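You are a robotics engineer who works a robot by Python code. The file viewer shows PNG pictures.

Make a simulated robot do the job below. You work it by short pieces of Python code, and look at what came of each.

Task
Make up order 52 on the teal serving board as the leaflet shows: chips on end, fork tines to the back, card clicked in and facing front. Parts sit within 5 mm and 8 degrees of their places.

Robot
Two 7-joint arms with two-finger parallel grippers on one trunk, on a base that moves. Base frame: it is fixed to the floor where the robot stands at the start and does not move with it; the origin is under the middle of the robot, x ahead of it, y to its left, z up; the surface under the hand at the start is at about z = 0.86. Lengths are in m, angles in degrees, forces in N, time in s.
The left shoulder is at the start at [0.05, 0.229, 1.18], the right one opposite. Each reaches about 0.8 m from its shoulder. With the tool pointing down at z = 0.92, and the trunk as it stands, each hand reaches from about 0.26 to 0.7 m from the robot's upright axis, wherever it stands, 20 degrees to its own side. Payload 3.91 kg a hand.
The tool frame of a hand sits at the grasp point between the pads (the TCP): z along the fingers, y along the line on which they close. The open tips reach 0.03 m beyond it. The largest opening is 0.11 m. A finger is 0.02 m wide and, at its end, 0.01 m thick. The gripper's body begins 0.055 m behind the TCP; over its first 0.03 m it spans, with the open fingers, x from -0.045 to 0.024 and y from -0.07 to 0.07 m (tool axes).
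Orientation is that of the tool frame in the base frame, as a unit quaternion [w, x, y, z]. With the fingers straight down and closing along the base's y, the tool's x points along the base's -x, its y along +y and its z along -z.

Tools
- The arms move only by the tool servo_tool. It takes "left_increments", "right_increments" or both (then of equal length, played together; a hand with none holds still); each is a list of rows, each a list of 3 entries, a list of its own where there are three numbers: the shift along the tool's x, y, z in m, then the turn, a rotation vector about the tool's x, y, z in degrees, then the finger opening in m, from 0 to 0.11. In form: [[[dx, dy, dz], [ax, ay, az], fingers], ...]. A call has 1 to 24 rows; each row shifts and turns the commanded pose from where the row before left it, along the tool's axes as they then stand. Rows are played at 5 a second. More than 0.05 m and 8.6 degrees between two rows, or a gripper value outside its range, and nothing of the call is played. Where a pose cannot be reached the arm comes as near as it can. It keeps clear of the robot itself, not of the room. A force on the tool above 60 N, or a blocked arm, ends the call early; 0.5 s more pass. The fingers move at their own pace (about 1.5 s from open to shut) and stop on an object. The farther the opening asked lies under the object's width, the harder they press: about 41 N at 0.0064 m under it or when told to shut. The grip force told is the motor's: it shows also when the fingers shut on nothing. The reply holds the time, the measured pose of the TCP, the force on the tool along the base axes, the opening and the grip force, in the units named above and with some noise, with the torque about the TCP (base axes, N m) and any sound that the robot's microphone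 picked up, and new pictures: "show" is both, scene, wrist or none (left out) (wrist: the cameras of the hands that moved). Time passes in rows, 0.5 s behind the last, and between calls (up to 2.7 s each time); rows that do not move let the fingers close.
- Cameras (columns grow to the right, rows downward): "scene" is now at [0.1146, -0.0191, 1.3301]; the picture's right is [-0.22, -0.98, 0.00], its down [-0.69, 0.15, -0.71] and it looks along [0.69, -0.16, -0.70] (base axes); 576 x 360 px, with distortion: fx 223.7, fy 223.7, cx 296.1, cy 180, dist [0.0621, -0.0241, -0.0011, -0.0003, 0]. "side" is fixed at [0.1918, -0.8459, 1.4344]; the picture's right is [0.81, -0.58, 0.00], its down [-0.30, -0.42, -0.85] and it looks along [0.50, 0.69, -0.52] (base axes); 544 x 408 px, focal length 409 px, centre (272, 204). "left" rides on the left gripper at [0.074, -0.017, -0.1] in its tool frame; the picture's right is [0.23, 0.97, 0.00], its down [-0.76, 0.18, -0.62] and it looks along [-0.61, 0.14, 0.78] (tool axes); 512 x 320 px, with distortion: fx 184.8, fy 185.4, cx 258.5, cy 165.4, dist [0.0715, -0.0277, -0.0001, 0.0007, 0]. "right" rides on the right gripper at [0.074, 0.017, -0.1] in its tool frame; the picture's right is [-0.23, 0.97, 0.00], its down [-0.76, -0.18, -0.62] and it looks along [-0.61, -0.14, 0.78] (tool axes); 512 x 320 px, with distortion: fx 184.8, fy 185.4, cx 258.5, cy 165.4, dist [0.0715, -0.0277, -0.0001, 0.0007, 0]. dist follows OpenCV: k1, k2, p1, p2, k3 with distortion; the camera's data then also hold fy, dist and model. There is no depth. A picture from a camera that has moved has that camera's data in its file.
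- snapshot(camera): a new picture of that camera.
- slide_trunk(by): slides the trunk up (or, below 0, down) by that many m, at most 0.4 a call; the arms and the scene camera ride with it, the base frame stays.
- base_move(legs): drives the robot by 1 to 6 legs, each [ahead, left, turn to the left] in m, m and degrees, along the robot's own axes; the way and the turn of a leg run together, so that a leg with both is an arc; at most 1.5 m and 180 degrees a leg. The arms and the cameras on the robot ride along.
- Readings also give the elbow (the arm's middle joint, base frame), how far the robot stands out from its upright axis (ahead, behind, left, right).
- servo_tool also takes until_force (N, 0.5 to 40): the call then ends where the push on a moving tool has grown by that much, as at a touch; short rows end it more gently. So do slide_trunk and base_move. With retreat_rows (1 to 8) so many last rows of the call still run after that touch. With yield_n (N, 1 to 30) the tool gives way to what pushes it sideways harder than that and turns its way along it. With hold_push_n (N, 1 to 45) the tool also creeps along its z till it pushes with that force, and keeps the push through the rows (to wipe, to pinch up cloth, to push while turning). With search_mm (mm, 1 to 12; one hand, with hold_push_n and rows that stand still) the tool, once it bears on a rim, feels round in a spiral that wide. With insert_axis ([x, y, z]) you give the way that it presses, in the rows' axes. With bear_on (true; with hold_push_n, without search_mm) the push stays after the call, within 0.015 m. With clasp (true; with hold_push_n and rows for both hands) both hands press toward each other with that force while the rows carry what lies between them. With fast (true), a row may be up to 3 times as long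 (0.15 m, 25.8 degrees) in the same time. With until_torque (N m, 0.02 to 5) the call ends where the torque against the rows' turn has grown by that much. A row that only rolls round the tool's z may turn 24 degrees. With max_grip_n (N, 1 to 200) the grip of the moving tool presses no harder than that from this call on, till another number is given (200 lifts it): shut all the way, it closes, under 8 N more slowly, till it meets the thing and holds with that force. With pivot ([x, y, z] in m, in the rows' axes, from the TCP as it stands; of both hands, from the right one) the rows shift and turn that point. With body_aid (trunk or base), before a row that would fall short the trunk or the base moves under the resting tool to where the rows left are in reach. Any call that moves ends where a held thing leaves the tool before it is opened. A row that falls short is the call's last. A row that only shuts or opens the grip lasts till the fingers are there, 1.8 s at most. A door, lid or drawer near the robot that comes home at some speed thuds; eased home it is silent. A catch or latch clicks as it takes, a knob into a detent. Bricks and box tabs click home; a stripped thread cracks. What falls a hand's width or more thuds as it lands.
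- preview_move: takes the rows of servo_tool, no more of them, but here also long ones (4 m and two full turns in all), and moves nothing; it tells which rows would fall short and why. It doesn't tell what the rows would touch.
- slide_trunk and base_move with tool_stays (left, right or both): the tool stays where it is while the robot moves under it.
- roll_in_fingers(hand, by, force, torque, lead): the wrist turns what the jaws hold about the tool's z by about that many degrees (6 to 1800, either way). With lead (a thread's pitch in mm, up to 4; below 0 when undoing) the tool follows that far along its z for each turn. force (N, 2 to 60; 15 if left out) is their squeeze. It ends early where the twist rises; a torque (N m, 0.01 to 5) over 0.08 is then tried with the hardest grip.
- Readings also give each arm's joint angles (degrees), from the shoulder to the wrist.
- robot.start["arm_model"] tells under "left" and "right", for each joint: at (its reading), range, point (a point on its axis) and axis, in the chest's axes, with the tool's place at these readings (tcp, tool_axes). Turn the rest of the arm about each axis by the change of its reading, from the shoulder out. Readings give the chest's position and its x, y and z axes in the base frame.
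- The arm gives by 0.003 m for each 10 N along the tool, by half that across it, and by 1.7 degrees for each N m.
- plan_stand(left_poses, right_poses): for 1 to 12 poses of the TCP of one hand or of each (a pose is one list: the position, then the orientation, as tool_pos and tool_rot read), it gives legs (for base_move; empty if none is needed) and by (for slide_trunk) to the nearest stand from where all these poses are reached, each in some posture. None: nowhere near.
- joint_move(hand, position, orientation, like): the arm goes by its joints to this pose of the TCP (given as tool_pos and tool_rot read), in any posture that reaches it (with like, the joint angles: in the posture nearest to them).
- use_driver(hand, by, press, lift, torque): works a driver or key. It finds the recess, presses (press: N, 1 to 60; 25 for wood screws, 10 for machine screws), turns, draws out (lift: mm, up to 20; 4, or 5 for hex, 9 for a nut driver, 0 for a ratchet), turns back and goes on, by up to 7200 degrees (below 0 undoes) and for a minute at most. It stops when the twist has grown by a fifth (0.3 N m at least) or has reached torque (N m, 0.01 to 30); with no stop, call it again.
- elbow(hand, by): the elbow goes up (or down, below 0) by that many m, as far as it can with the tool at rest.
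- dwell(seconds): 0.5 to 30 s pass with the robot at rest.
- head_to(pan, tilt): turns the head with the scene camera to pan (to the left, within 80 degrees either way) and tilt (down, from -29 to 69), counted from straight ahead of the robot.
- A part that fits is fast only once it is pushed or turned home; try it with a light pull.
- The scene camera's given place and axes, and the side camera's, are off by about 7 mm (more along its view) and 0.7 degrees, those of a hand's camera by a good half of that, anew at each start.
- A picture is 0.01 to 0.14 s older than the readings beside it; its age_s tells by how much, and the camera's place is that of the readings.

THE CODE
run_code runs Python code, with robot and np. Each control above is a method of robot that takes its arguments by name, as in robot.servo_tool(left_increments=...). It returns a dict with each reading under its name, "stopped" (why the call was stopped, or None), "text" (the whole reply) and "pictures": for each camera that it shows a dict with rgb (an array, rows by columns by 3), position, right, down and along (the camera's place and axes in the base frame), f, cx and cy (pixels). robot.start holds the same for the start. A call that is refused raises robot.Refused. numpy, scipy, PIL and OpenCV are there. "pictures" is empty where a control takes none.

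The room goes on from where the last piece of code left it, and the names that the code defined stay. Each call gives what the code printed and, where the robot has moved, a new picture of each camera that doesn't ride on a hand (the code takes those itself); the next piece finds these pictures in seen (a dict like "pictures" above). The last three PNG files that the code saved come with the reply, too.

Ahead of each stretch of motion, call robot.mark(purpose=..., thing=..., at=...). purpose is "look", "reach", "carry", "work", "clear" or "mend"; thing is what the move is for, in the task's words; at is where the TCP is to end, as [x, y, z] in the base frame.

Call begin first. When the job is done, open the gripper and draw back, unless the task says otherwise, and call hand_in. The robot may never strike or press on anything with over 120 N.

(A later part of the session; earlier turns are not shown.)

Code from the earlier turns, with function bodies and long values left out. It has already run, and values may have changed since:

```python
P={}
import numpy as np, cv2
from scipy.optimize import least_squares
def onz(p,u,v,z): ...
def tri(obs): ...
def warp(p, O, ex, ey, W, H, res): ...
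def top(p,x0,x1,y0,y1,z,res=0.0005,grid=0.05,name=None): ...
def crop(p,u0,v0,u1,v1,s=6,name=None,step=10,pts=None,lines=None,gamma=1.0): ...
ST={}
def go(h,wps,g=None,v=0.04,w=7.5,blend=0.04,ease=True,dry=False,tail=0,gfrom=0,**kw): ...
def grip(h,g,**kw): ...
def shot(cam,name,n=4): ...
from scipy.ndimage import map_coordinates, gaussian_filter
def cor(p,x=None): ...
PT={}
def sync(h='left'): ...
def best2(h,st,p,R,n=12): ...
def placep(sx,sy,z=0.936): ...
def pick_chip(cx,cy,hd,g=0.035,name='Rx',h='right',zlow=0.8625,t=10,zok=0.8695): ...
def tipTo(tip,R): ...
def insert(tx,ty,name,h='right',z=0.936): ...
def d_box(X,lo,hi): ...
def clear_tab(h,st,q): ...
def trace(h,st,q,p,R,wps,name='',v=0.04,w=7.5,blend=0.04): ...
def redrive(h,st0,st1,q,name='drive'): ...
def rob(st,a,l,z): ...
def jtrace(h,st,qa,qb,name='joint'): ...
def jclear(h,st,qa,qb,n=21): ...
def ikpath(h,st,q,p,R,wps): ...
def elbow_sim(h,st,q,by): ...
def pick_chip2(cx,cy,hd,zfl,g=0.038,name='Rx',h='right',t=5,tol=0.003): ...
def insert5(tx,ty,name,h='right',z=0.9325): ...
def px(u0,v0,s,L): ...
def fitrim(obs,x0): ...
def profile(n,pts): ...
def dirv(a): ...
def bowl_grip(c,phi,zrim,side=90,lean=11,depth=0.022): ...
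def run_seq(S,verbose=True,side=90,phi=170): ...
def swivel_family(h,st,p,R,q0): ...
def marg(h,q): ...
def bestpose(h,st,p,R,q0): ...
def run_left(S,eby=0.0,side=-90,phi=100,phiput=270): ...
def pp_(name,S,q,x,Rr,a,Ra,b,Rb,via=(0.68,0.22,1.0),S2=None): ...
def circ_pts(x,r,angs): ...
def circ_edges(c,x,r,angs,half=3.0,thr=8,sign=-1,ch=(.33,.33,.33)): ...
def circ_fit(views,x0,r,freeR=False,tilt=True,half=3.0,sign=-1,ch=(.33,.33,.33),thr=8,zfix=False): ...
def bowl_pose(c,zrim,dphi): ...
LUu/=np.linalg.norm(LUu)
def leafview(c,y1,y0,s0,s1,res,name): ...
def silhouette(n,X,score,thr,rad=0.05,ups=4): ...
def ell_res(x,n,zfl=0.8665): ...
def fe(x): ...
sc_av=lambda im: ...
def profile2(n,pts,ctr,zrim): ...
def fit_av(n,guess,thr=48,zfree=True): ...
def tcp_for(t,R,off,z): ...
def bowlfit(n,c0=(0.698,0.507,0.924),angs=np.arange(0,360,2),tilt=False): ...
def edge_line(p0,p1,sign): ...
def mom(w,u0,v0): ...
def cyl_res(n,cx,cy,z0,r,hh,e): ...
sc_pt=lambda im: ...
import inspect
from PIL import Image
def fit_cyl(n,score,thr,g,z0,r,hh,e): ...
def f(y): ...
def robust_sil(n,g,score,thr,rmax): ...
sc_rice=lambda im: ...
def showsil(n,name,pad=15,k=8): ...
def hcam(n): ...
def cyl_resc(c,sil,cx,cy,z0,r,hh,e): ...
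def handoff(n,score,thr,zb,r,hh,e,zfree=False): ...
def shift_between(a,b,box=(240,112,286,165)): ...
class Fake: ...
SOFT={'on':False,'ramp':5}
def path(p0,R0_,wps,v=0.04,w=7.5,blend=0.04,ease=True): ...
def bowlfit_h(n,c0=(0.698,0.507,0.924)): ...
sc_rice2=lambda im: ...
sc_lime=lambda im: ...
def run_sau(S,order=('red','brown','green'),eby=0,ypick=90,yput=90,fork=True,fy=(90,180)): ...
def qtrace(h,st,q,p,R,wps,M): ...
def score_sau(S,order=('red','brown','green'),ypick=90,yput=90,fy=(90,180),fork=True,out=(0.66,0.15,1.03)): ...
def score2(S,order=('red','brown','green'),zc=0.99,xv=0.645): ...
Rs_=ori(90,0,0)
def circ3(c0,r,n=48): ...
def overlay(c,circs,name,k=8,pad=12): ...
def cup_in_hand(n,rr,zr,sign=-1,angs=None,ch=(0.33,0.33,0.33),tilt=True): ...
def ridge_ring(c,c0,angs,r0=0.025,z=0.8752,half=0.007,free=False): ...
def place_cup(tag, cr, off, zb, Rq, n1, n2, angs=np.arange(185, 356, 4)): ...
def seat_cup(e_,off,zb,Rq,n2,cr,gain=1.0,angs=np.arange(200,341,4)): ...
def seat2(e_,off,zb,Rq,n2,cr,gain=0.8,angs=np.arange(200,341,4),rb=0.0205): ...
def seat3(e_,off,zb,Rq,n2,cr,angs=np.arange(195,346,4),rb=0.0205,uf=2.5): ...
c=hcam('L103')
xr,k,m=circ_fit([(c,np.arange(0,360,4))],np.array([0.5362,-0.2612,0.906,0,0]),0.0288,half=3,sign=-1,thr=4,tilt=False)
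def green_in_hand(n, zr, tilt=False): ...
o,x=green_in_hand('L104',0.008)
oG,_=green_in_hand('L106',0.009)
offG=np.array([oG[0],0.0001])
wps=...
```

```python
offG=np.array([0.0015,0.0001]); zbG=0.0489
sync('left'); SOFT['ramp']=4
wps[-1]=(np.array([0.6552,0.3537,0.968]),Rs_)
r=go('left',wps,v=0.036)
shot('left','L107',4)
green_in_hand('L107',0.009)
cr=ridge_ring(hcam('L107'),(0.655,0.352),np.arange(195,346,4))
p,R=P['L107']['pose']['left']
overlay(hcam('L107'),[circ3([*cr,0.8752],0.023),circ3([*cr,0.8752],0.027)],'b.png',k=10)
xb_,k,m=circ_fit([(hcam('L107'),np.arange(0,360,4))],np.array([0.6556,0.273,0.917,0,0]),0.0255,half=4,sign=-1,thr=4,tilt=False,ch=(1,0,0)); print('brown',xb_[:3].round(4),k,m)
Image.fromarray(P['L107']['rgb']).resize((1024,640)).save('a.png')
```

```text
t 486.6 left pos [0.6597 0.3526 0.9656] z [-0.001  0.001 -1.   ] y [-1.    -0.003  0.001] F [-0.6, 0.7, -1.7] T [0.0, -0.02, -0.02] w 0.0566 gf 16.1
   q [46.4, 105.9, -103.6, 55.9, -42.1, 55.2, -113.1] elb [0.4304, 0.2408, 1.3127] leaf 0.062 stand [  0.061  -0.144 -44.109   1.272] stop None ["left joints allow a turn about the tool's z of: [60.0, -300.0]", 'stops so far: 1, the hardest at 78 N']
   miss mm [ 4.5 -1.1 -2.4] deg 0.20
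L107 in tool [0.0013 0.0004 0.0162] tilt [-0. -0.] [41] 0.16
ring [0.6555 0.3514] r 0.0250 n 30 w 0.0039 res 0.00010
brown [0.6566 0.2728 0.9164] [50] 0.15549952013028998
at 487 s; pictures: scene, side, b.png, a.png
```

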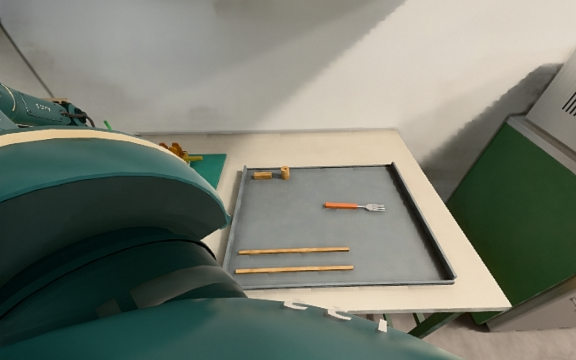

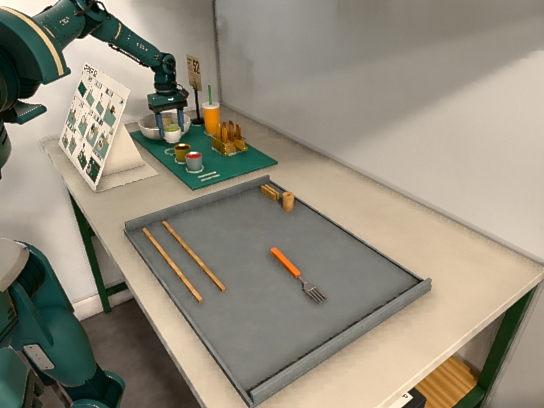

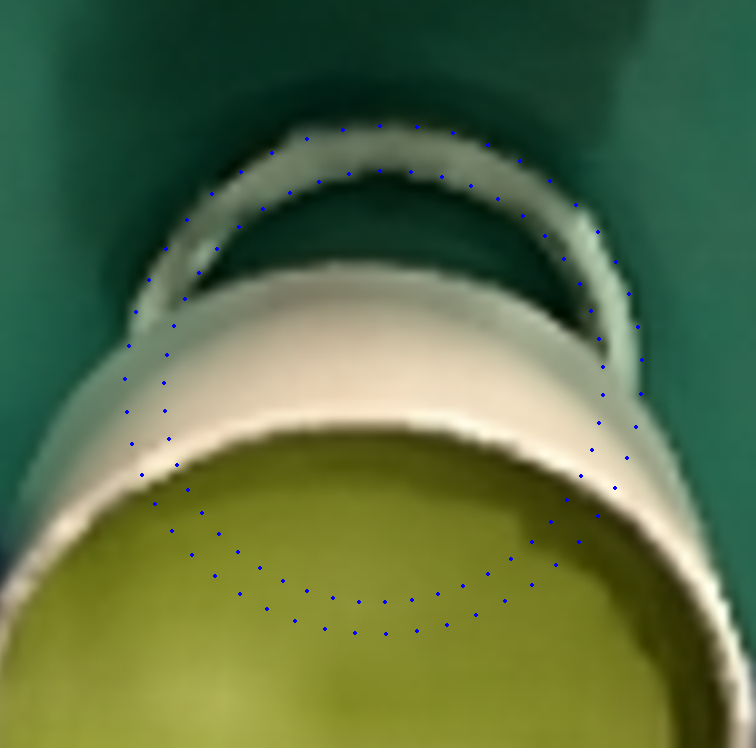

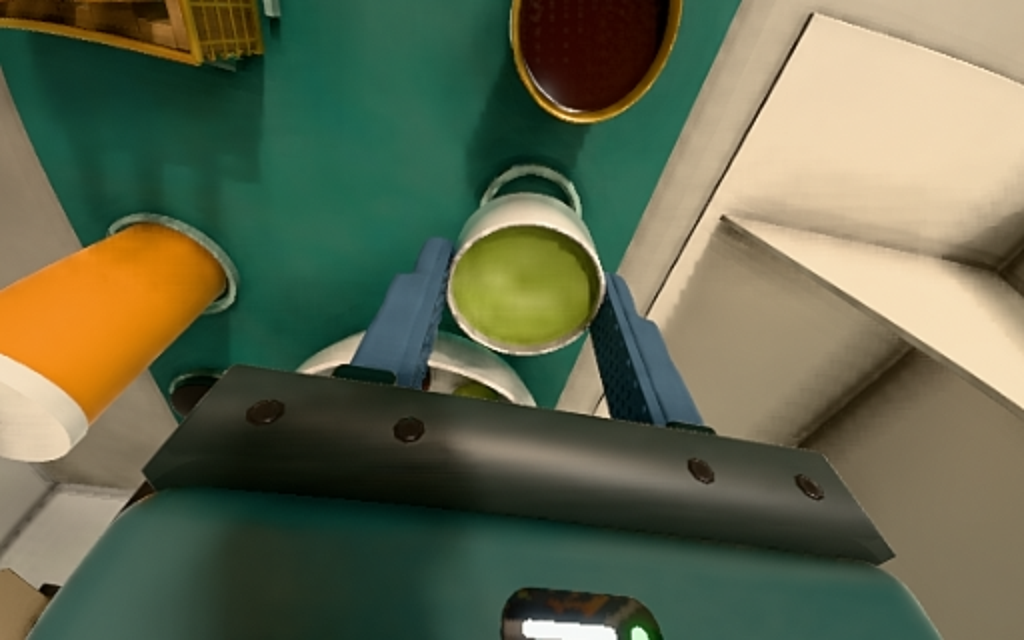

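```python
shot('left','L108',3)
print(shift_between('L107','L108',box=(230,95,295,130)),shift_between('L106','L108',box=(240,95,285,125)))
def green_fit(n,zr,tilt):
    p,R=P[n]['pose']['left']; c=hcam(n); x0=np.array([*(p+R@np.array([0.0015,0,zr])),0,0])
    # inner edge of the rim on the near side (dark green inside), outer edge on the far side
    x,k,m=circ_fit([(c,np.arange(0,360,3))],x0,0.0270,half=2.0,sign=1,thr=4,tilt=tilt,ch=(0,0,1))
    print(n,'inner: in tool',(R.T@(x[:3]-p)).round(4),np.degrees(x[3:5]).round(1),k,round(m,2)); return x
for n,zr in [('L104',0.009),('L106',0.009),('L108',0.015)]:
    for tl in (False,True): x=green_fit(n,zr,tl)
a_=P['L106']['rgb'][85:200,205:325]; b_=P['L108']['rgb'][85:200,205:325]
Image.fromarray(np.hstack([a_,b_])).resize((1440,690),Image.BICUBIC).save('a.png')
shot('side','side32',4); crop(P['side32'],145,95,205,160,14,'b.png')
```

```text
(0.0, 0.0, 1.0) (-0.25, -4.25, 0.74)
L104 inner: in tool [0.0026 0.0001 0.009 ] [-0.  0.] [112] 0.1
L104 inner: in tool [0.0027 0.     0.0089] [-0.4  0.2] [112] 0.1
L106 inner: in tool [ 0.0028 -0.0002  0.0083] [ 0. -0.] [112] 0.11
L106 inner: in tool [ 0.0027 -0.0002  0.0085] [ 0.2 -0.2] [112] 0.11
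L108 inner: in tool [ 0.003  -0.      0.0149] [0. 0.] [112] 0.18
L108 inner: in tool [0.0027 0.0001 0.0153] [ 0.7 -0. ] [115] 0.19
at 487 s; pictures: a.png, b.png
```

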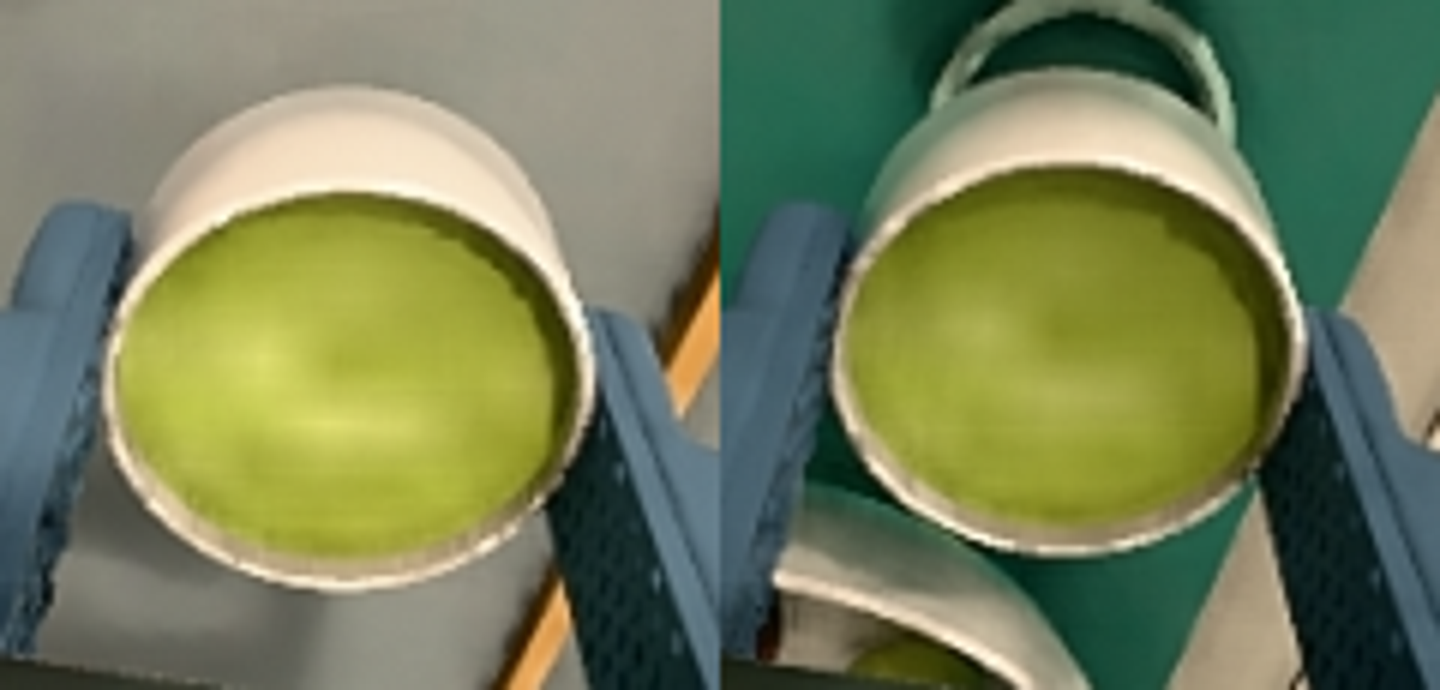

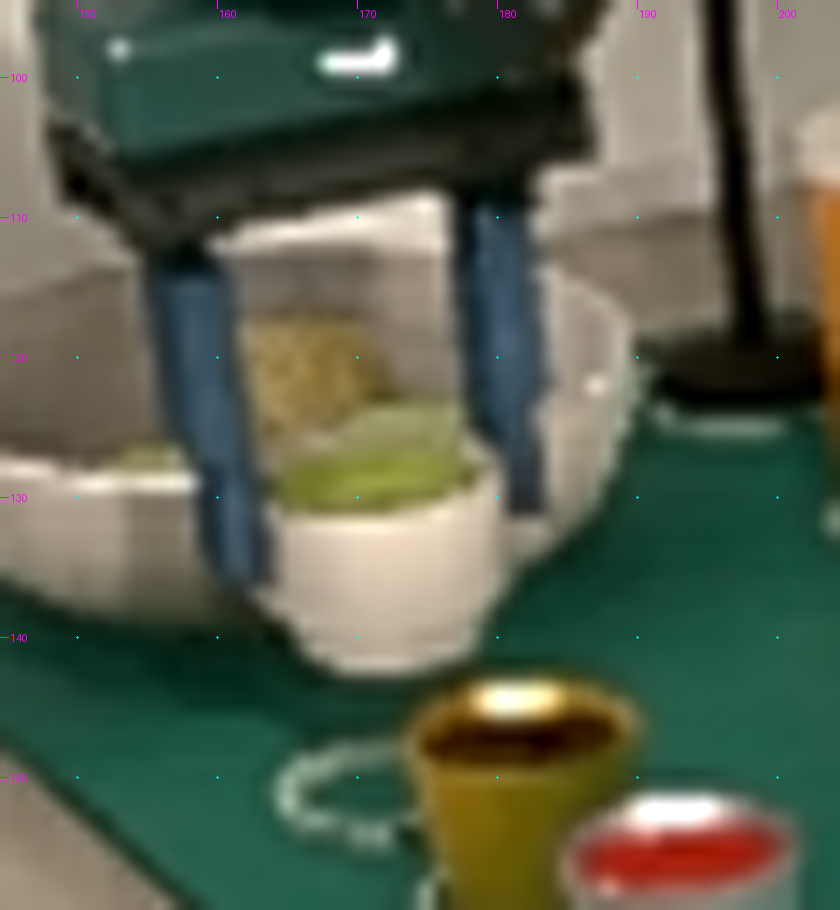

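```python
offG=np.array([0.0024,0.0001]); zbG=0.0555
sync('left'); SOFT['ramp']=2
pT=np.array([*cr,0])-Rs_@np.array([offG[0],offG[1],0]); pT[2]=0.8705+zbG+0.011
go('left',[(pT,Rs_)],v=0.015)
shot('left','L109',3); p,R=P['L109']['pose']['left']
green_fit('L109',0.015,False)
xb2,k,m=circ_fit([(hcam('L109'),np.arange(0,360,4))],np.array([0.6566,0.2728,0.9164,0,0]),0.0255,half=5,sign=-1,thr=4,tilt=False,ch=(1,0,0)); print('brown',xb2[:3].round(4),k,m)
c2=xb2[:2]+(cr-xb_[:2]); foot=p+R@np.array([offG[0],offG[1],zbG]); e_=c2-foot[:2]; print('ring by brown',c2.round(4),'err mm',(e_*1000).round(1))
overlay(hcam('L109'),[circ3([*c2,0.8752],0.023),circ3([*c2,0.8752],0.027),circ3(foot,0.0205)],'a.png',k=10,pad=16)
```

```text
t 488.0 left pos [0.654  0.3537 0.9361] z [-0.003 -0.006 -1.   ] y [-1.     0.008  0.003] F [0.3, 0.4, -1.1] T [-0.01, 0.03, -0.01] w 0.0566 gf 16.3
   q [48.5, 102.2, -111.6, 53.2, -35.4, 51.9, -117.6] elb [0.4394, 0.233, 1.3002] leaf 0.042 stand [  0.06   -0.144 -44.109   1.272] stop None ["left joints allow a turn about the tool's z of: [60.0, -300.0]", 'stops so far: 1, the hardest at 78 N']
   miss mm [-1.6 -0.1 -0.9] deg 0.61
L109 inner: in tool [0.0028 0.     0.0152] [ 0. -0.] [116] 0.2
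brown [0.6558 0.2725 0.9164] [46] 0.11824040910370157
ring by brown [0.6546 0.3511] err mm [0.9 0.1]
at 488 s; pictures: scene, side, a.png
```

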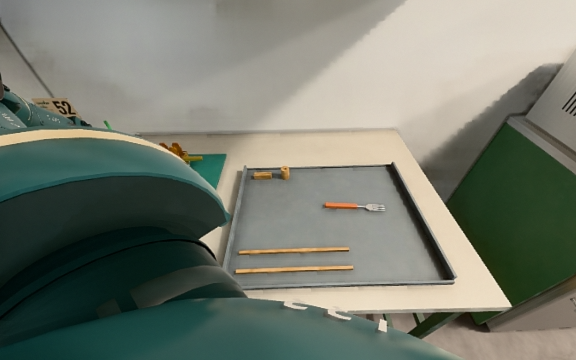

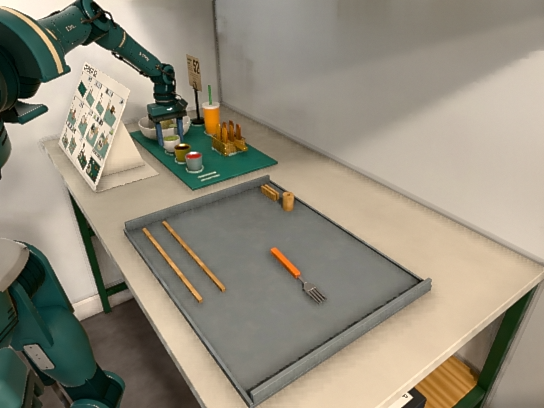

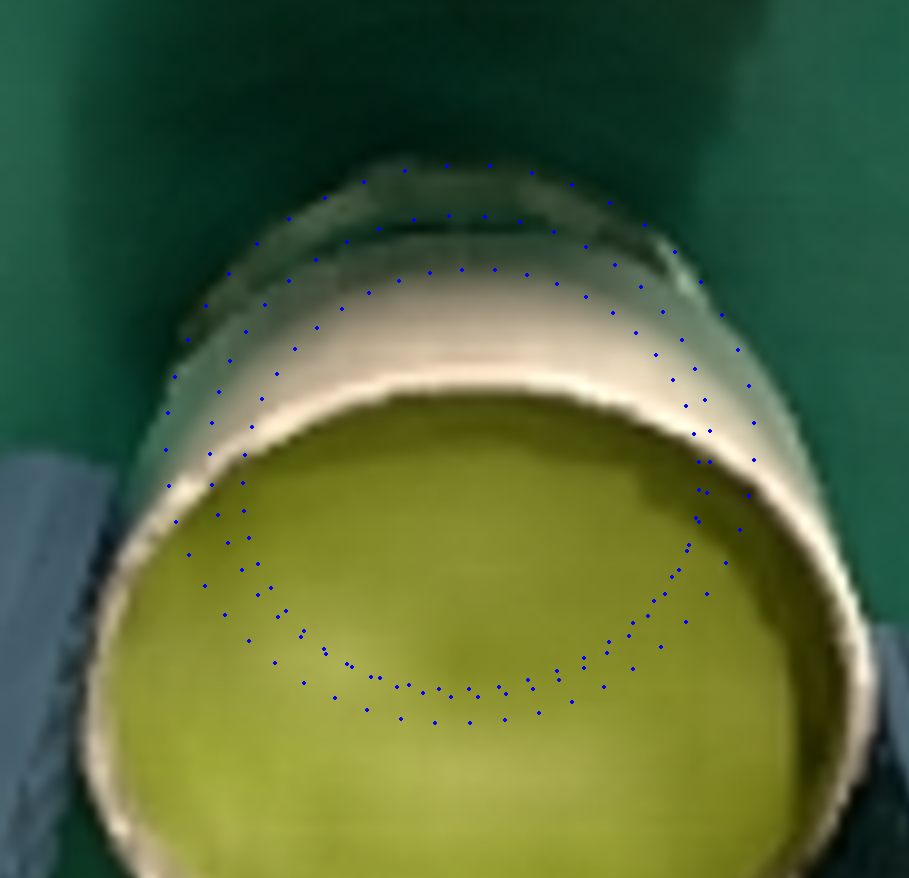

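```python
def seatG(e_,n2,uf=2.5,first=-0.002):
    sync('left'); p=np.array(ST['left_tool_pos']); d_=np.r_[e_,0]; zt=0.8705+zbG
    go('left',[(p+d_+[0,0,first],Rs_),(np.r_[(p+d_)[:2],zt-0.005],Rs_)],v=0.0025,ease=False,blend=0.001,until_force=uf)
    shot('left',n2,3); p,R=P[n2]['pose']['left']
    x=green_fit(n2,0.015,True); x=green_fit(n2,0.015,False); print('bottom z %.4f'%(p[2]-zbG),'rim z %.4f'%x[2])
    xb2,k,m=circ_fit([(hcam(n2),np.arange(0,360,4))],np.array([0.656,0.2728,0.9164,0,0]),0.0255,half=5,sign=-1,thr=4,tilt=False,ch=(1,0,0)); print('brown',xb2[:3].round(4),k,m)
    c2=xb2[:2]+(cr-xb_[:2]); foot=p+R@np.array([offG[0],offG[1],zbG]); e=c2-foot[:2]; print('ring by brown',c2.round(4),'err mm',(e*1000).round(1))
    overlay(hcam(n2),[circ3([*c2,0.8752],0.023),circ3([*c2,0.8752],0.027),circ3(foot,0.0205)],'a.png',k=10,pad=16)
    return e
e3_=seatG(np.array([0.0004,0.0]),'L110')
```

```text
t 489.6 left pos [0.6551 0.3525 0.9254] z [-0.001 -0.004 -1.   ] y [-1.     0.     0.001] F [1.1, -0.1, 0.6] T [0.03, -0.02, 0.01] w 0.0566 gf 16.0
   q [48.9, 100.4, -114.0, 51.7, -32.9, 51.0, -118.3] elb [0.4442, 0.2289, 1.2941] leaf 0.037 stand [  0.06   -0.144 -44.113   1.272] stop stopped in row 6 (left hand): the force on the tool changed by as much as was asked; the commanded pose now lies on the row's line, as far along as the tool got ["left joints allow a turn about the tool's z of: [60.0, -300.0]", 'stops so far: 1, the hardest at 78 N', "stopped in row 6 (left hand): the force on the tool changed by as much as was asked; the commanded pose now lies on the row's line, as far along as the tool got"]
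   miss mm [ 1.5 -1.3  4.4] deg 0.26
L110 inner: in tool [0.0027 0.0001 0.0154] [ 0.6 -0.3] [119] 0.19
L110 inner: in tool [0.0029 0.     0.015 ] [ 0. -0.] [118] 0.19
bottom z 0.8699 rim z 0.9104
brown [0.6557 0.272  0.9163] [48] 0.18316228325552397
ring by brown [0.6546 0.3506] err mm [-0.4  0.8]
at 490 s; pictures: scene, side, a.png
```

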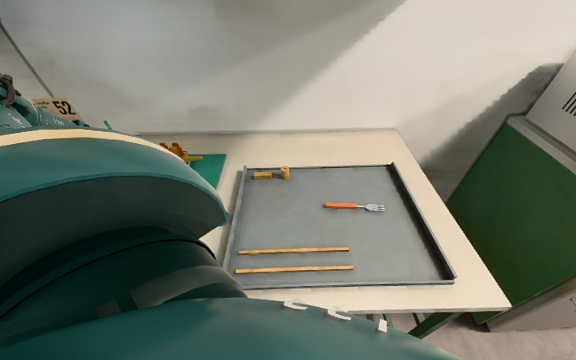

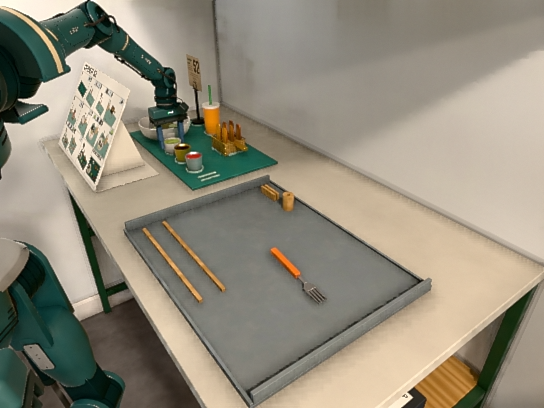

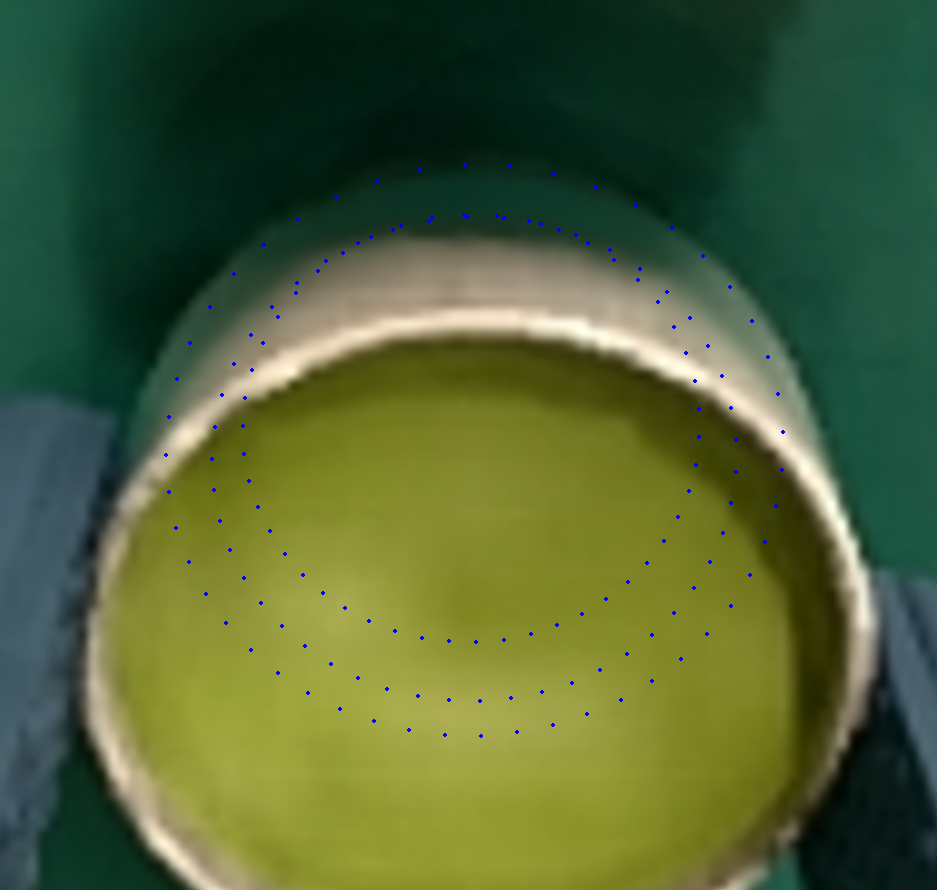

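```python
robot.mark(purpose='clear',thing='green sauce',at=[0.655,0.352,0.99])
grip('left',0.074)
sync('left'); SOFT['ramp']=2
p=np.array(ST['left_tool_pos'])
r=go('left',[(p+np.array([0,0,0.065]),Rs_)],v=0.03)
shot('left','L111',4)
c=hcam('L111')
for tl in (True,False):
    x,k,m=circ_fit([(c,np.arange(0,360,3))],np.array([0.655,0.3505,0.9105,0,0]),0.0270,half=2.0,sign=1,thr=4,tilt=tl,ch=(0,0,1)); print(x[:3].round(4),np.degrees(x[3:5]).round(1),k,m)
Image.fromarray(P['L111']['rgb']).resize((1024,640)).save('a.png')
shot('side','side33',4); shot('scene','S29',4)
crop(P['side33'],260,238,340,312,12,'b.png')
crop(P['S29'],315,190,395,222,14,'c.png')
```

```text
t 490.2 left pos [0.6551 0.3525 0.9253] z [ 0.    -0.006 -1.   ] y [-1.  0.  0.] F [0.8, -0.2, -0.1] T [0.01, 0.01, 0.0] w 0.0739 gf 0.1
   q [48.9, 100.4, -114.0, 51.8, -32.9, 51.0, -118.3] elb [0.4442, 0.2289, 1.2941] leaf 0.037 stand [  0.06   -0.144 -44.109   1.272] stop None ["left joints allow a turn about the tool's z of: [60.0, -300.0]", 'stops so far: 1, the hardest at 78 N']
t 491.5 left pos [0.6556 0.3535 0.9897] z [-0.001 -0.004 -1.   ] y [-1.     0.     0.001] F [-0.2, 0.8, 0.8] T [0.01, 0.01, -0.02] w 0.0739 gf 0.1
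   q [44.6, 109.3, -99.5, 58.3, -43.4, 57.4, -112.6] elb [0.4183, 0.2413, 1.3338] leaf 0.065 stand [  0.06   -0.144 -44.109   1.272] stop None ["left joints allow a turn about the tool's z of: [60.0, -320.0]", 'stops so far: 1, the hardest at 78 N']
   miss mm [0.9 0.7 1.1] deg 0.26
[0.6554 0.3499 0.9097] [-0.8  0.8] [120] 0.10770658716640538
[0.6554 0.3499 0.9094] [-0.  0.] [120] 0.14972391345545266
at 492 s; pictures: scene, side, a.png, b.png, c.png
```

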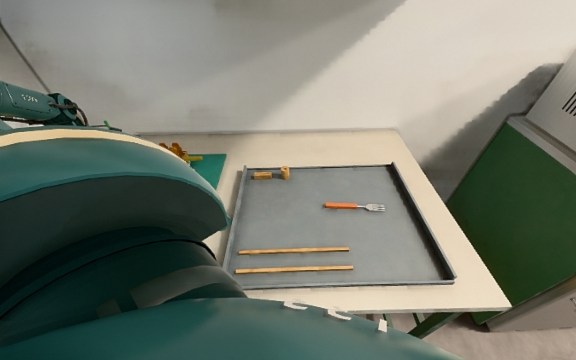

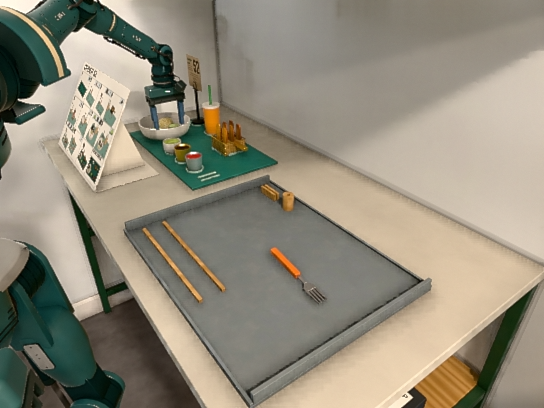

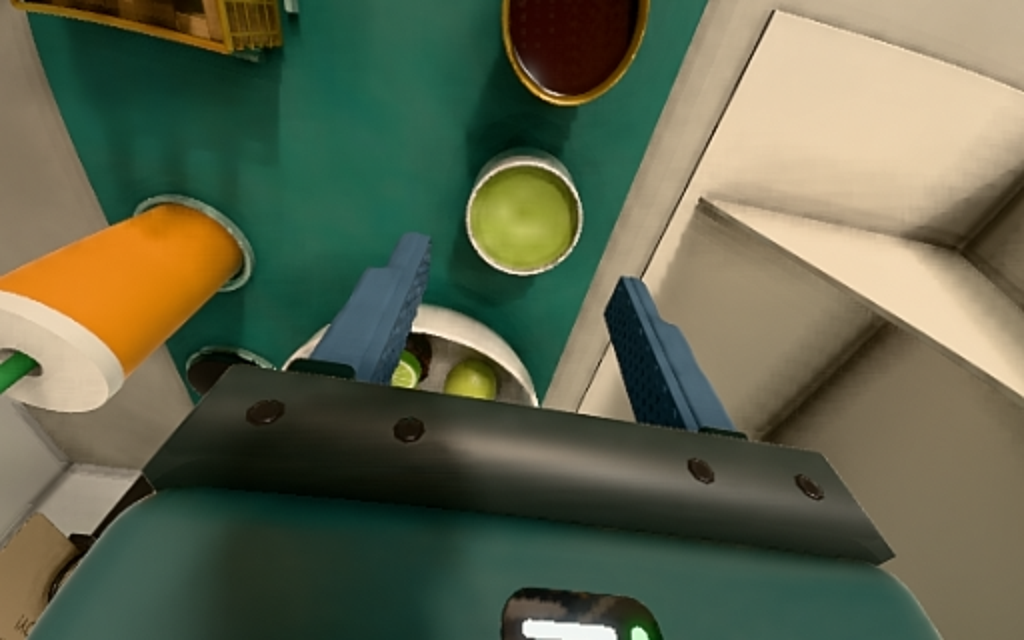

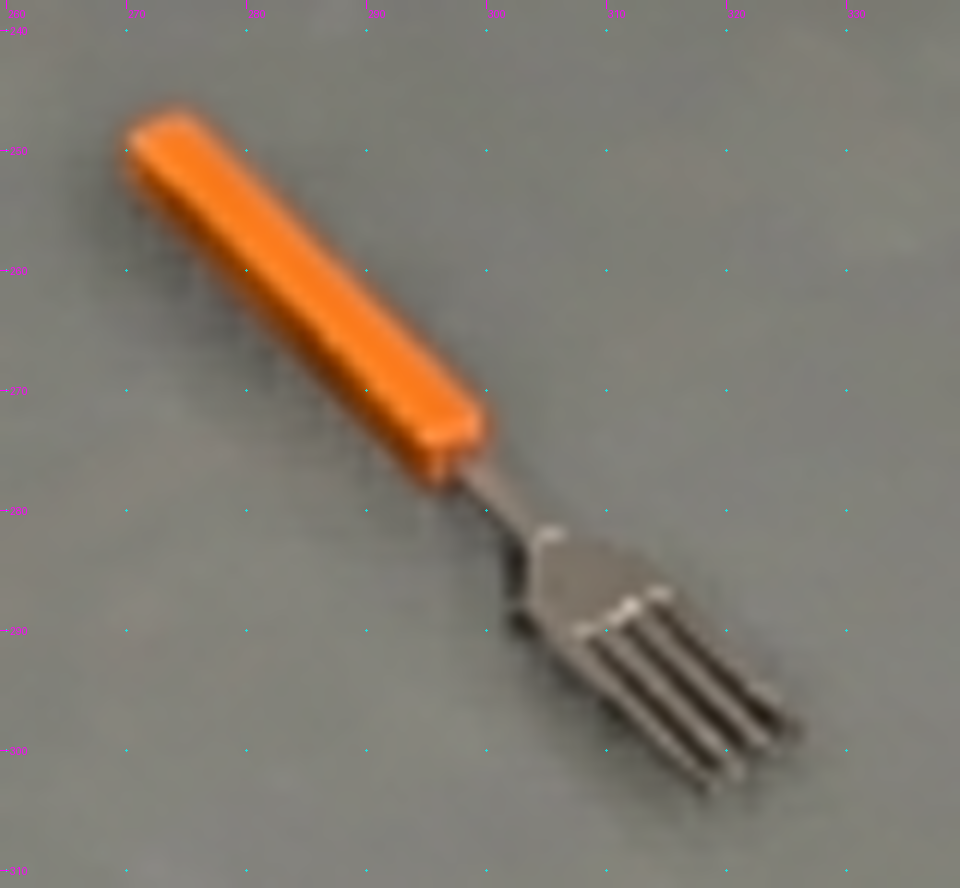

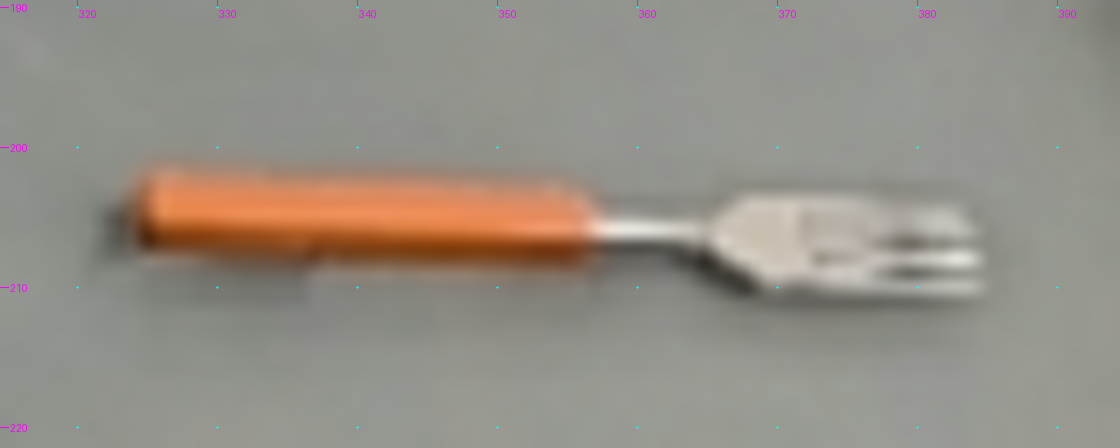

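```python
cs_,cS=cor('side33'),cor('S29')
print('handle end', tri([(cs_,272.6,247.8),(cS,324.3,204.0)]) if False else '')
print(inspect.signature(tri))
for nm,a,b in [('end',(272.7,247.9),(324.4,204.0)),('front',(297.5,273.3),(356.8,205.3)),('tips',(322.5,301.0),(384.5,207.3))]:
    for z in (0.8755,0.870):
        print(nm,z,onz(cs_,*a,z).round(4),onz(cS,*b,z).round(4))
top(hcam('L103'),0.57,0.65,-0.36,-0.25,0.8755,res=0.0002,grid=0.01,name='a.png')
top(hcam('L90'),0.61,0.73,0.09,0.16,0.8755,res=0.00015,grid=0.01,name='b.png')
top(cS,0.55,0.65,-0.48,-0.25,0.8755,res=0.0003,grid=0.02,name='c.png')
```

```text
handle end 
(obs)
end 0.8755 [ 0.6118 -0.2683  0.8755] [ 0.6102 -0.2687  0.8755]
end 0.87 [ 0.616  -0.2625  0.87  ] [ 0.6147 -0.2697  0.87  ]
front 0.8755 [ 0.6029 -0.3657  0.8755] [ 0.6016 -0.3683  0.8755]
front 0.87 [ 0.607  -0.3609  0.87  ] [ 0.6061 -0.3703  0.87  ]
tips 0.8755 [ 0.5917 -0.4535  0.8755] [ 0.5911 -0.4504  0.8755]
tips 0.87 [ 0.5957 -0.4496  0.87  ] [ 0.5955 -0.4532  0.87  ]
at 492 s; pictures: a.png, b.png, c.png
```

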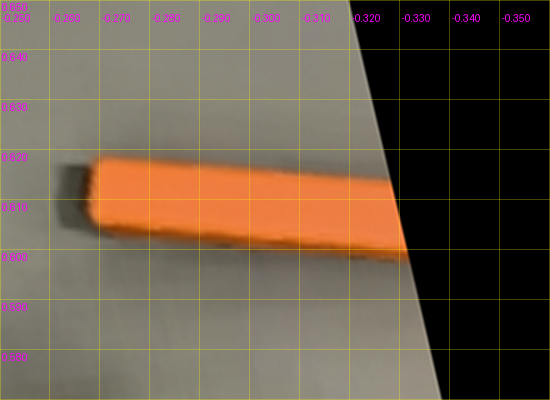

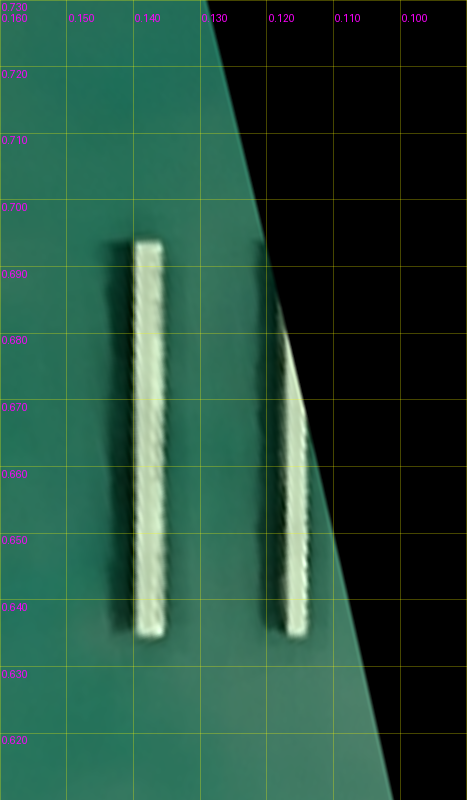

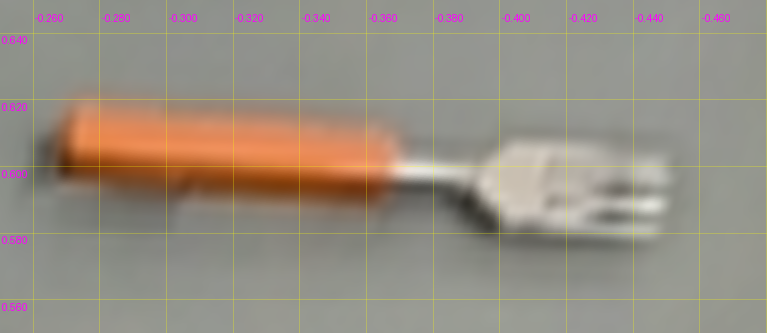

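```python
for k in ['C3','Hh','Hm','cn','cs_','Lt','RG','rings']:
    print(k,globals()[k] if k in globals() else None)
print({k:np.round(v,4) for k,v in PT.items()})
im=leafview(cor('left'),0.362,0.245,0.005,0.085,0.0001,'a.png')
print(im.size)
```

```text
C3 [[0.4023278  0.35321309 0.9259525 ]
 [0.40271216 0.26193813 0.92667852]
 [0.37806842 0.26212728 0.88012923]
 [0.37736693 0.35462343 0.8788042 ]]
Hh 526
Hm [[ 9.81476837e-01 -1.37418807e-02 -7.12353300e+01]
 [ 6.63488807e-03  9.85994233e-01 -1.44597584e+02]
 [-1.05526241e-05 -4.37344570e-06  1.00000000e+00]]
cn [[  74.62600954  146.14938072]
 [ 996.4343557   139.94641623]
 [1001.60589256  666.19044397]
 [  82.06596224  677.52823716]]
cs_ {'position': array([ 0.18775717, -0.84804553,  1.42956553]), 'right': array([ 8.08289272e-01, -5.88785473e-01, -3.46422708e-04]), 'down': array([-0.30804768, -0.42238869, -0.85246374]), 'along': array([ 0.50177194,  0.68914401, -0.52278625]), 'f': 409.0, 'cx': 272.0, 'cy': 204.0, 'age_s': 0.039, 'rgb': array([[[255, 250, 233],
        [255, 250, 233],
        [254, 250, 233],
        ...,
        [138, 131, 118],
        [138, 131, 118],
        [136, 128, 116]],

       [[255, 250, 234],
        [255, 250, 233],
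        [255, 250, 232],
        ...,
        [137, 131, 118],
        [136, 130, 118],
        [136, 128, 116]],

       [[254, 250, 234],
        [255, 251, 233],
        [255, 251, 233],
        ...,
        [136, 130, 118],
        [136, 130, 117],
        [135, 128, 116]],

       ...,

       [[ 67, 106,  95],
        [ 67, 106,  95],
        [ 67, 106,  95],
        ...,
        [129, 118, 102],
        [129, 117, 101],
        [128, 116,  99]],

       [[ 66, 106,  94],
        [ 66, 105,  94],
        [ 67, 106,  95],
        ...,
        [127, 116, 101],
        [127, 116, 100],
        [124, 113,  97]],

       [[ 67, 106,  95],
        [ 66, 106,  95],
        [ 66, 106,  95],
        ...,
        [127, 117, 101],
        [128, 117, 101],
        [124, 112,  96]]], shape=(408, 544, 3), dtype=uint8), 'pose': {'left': (array([0.6556, 0.3535, 0.9897]), array([[ 3.00089126e-06, -9.99999000e-01, -1.41442008e-03],
       [-9.99990997e-01,  3.00089126e-06, -4.24326025e-03],
       [ 4.24326025e-03,  1.41442008e-03, -9.99989997e-01]])), 'right': (array([ 0.1161, -0.6157,  1.0831]), array([[-0.17274084, -0.96269896,  0.20825783],
       [-0.9534947 ,  0.11041909, -0.28045585],
       [ 0.24699892, -0.24701892, -0.93700224]]))}, 'w': {'left': 0.0739, 'right': 0.0324}, 'cam': 'side', 'st': (0.0605, -0.1443, np.float64(-44.10862414962426), 1.2722)}
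Lt [ 6.72912598e-03  1.00000000e+00 -1.46651549e+02]
RG {'standr': ((9, 9), 0.03), 'cupr': ((9, 9), 0.03), 'bowlr': ((0.701, 0.507), 0.054), 's1': ((0.656, 0.353), 0.025), 's2': ((0.656, 0.2745), 0.025), 's3': ((0.656, 0.196), 0.025)}
rings <function rings at 0x7f39998cac00>
{'bBL': array([0.9001, 0.6224, 0.8624]), 'bBR': array([0.8998, 0.0949, 0.8624]), 'bFR': array([0.5988, 0.0938, 0.8624]), 'bar': array([ 0.7374, -0.39  ,  0.998 ]), 'brown': array([ 0.5033, -0.1574,  0.9116]), 'cTL': array([ 0.7562, -0.011 ,  0.9776]), 'cTR': array([ 0.7563, -0.1172,  0.9768]), 'cupr': array([0.845 , 0.4274, 0.8724]), 'fend': array([ 0.6118, -0.2689,  0.8751]), 'green': array([ 0.536 , -0.2615,  0.9045]), 'hole': array([ 0.684 , -0.4781,  0.9728]), 'lBR': array([0.3688, 0.247 , 0.8633]), 'lTR': array([0.52  , 0.2485, 1.123 ]), 'lbb': array([0.5616, 0.25  , 0.8585]), 'lime': array([ 0.6018, -0.2295,  0.8749]), 'r1L': array([ 0.4102, -0.0246,  0.8746]), 'r1R': array([ 0.41  , -0.3146,  0.8744]), 'r2L': array([ 0.4604, -0.0241,  0.8745]), 'r2R': array([ 0.4599, -0.3142,  0.8747]), 'red': array([ 0.5352, -0.0568,  0.9113]), 'ring': array([ 0.7372, -0.3895,  1.0134]), 's1': array([0.6551, 0.3522, 0.8724]), 's2': array([0.6552, 0.274 , 0.8725]), 's3': array([0.6554, 0.196 , 0.8725]), 'straw': array([ 0.7496, -0.1442,  1.0365]), 'barL': array([ 0.7334, -0.372 ,  0.9972]), 'barR': array([ 0.7404, -0.4088,  0.9993]), 'corner': array([1.048 , 0.7345, 0.8551]), 'bowlr': array([0.7007, 0.5069, 0.8724]), 'standr': array([0.8477, 0.5473, 0.8725])}
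(1169, 800)
at 492 s; pictures: a.png
```

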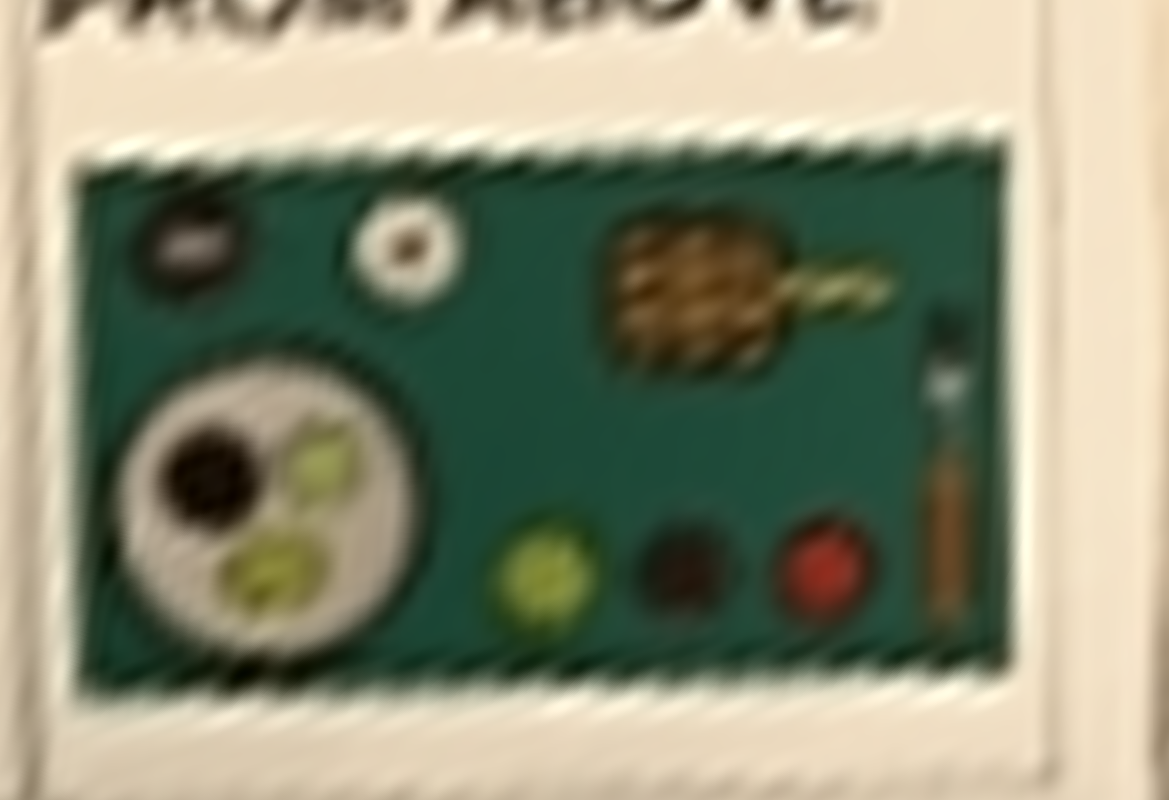

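```python
def plan_meas(n,show=None):
    c=cor(n); res=0.0001
    O=PT['lBR']+LUu*0.085; O=O.copy(); O[1]=0.362
    img=warp(c,O,[0,-1,0],-LUu,1170,800,res).astype(np.float32)
    lum=img.mean(2)
    # board edges
    def edge(prof):
        hi=np.percentile(prof,92); lo=np.percentile(prof,15); return hi,lo
    tops=[];bots=[];ls=[];rs=[]
    for u in range(300,900,10):
        col=gaussian_filter(lum[:,u-5:u+5].mean(1),6); g=np.gradient(col)
        tops.append((u,90+np.argmin(g[90:260]))); bots.append((u,600+np.argmax(g[600:790])))
    for v in range(260,620,10):
        row=gaussian_filter(lum[v-5:v+5].mean(0),6); g=np.gradient(row)
        ls.append((v,10+np.argmin(g[10:200]))); rs.append((v,930+np.argmax(g[930:1130])))
    def rl(a):
        a=np.array(a,float); return least_squares(lambda y:a[:,1]-y[0]-y[1]*a[:,0],[np.median(a[:,1]),0],loss='cauchy',f_scale=4).x
    T,Bm,L_,R_=rl(tops),rl(bots),rl(ls),rl(rs)
    def X(h,vv):
        A=np.array([[-h[1],1],[1,-vv[1]]]); return np.linalg.solve(A,[h[0],vv[0]])
    src=np.float32([X(T,L_),X(T,R_),X(Bm,R_),X(Bm,L_)]); dst=np.float32([[0,0],[1056,0],[1056,602],[0,602]])
    return cv2.warpPerspective(img,cv2.getPerspectiveTransform(src,dst),(1056,602))
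acc=[]
for n in ['left','L1','S5','S6','S7','S11','S12','S13','leaf']:
    try:
        w_=plan_meas(n); acc.append(w_/w_.mean((0,1))*np.array([55,75,55]))
        rg=w_[...,0]-w_[...,1]; rg=rg-np.median(rg)
        prof=gaussian_filter(rg[:,965:1005].mean(1),3); seg=prof[300:590]; base=np.median(prof[40:150]); pk=np.median(prof[410:490]); th=(base+pk)/2
        on=np.where(seg>th)[0]+300
        sub=np.clip(rg[400:570,780:920]-0.4*rg[400:570,780:920].max(),0,None); vv,uu=np.mgrid[400:570,780:920]
        vr=(sub*vv).sum()/sub.sum()
        gg=w_[...,1]; s2=np.clip(gg[400:570,460:610]-0.5*(gg[400:570,460:610].max()+np.median(gg)),0,None); v2,u2=np.mgrid[400:570,460:610]; vg=(s2*v2).sum()/s2.sum()
        print(n,'handle',on[0],on[-1],'len %.1f mm'%((on[-1]-on[0])/2),'red %.1f green %.1f'%(vr,vg),'handle centre - red %.1f mm'%((vr-(on[0]+on[-1])/2)/2),'end - red %.1f'%((vr-on[-1])/2))
    except Exception as e: print(n,e)
Image.fromarray(np.clip(np.mean(acc,0)*1.3,0,255).astype(np.uint8)).save('a.png')
for n in ['L90','L94','L67','L62']:
    top(hcam(n),0.58,0.72,0.08,0.23,0.8755,res=0.00025,grid=0.01,name='t_%s.png'%n)
W_=Image.new('RGB',(1200,1120))
for i,n in enumerate(['L90','L94','L67','L62']): W_.paste(Image.open('t_%s.png'%n),((i%2)*600,(i//2)*560))
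W_.save('b.png'); Image.open('a.png').save('a.png')
```

```text
left handle 353 548 len 97.5 mm red 483.0 green 481.7 handle centre - red 16.3 mm end - red -32.5
L1 handle 354 589 len 117.5 mm red 483.0 green 484.6 handle centre - red 5.7 mm end - red -53.0
S5 handle 349 589 len 120.0 mm red 481.9 green 479.0 handle centre - red 6.5 mm end - red -53.5
S6 handle 353 589 len 118.0 mm red 482.3 green 479.6 handle centre - red 5.7 mm end - red -53.3
S7 handle 350 589 len 119.5 mm red 482.0 green 480.2 handle centre - red 6.3 mm end - red -53.5
S11 handle 347 589 len 121.0 mm red 482.1 green 485.4 handle centre - red 7.0 mm end - red -53.5
S12 handle 349 589 len 120.0 mm red 482.2 green 483.3 handle centre - red 6.6 mm end - red -53.4
S13 handle 349 589 len 120.0 mm red 481.8 green 485.1 handle centre - red 6.4 mm end - red -53.6
leaf handle 354 589 len 117.5 mm red 481.3 green 478.5 handle centre - red 4.9 mm end - red -53.8
at 492 s; pictures: t_L62.png, b.png, a.png
```

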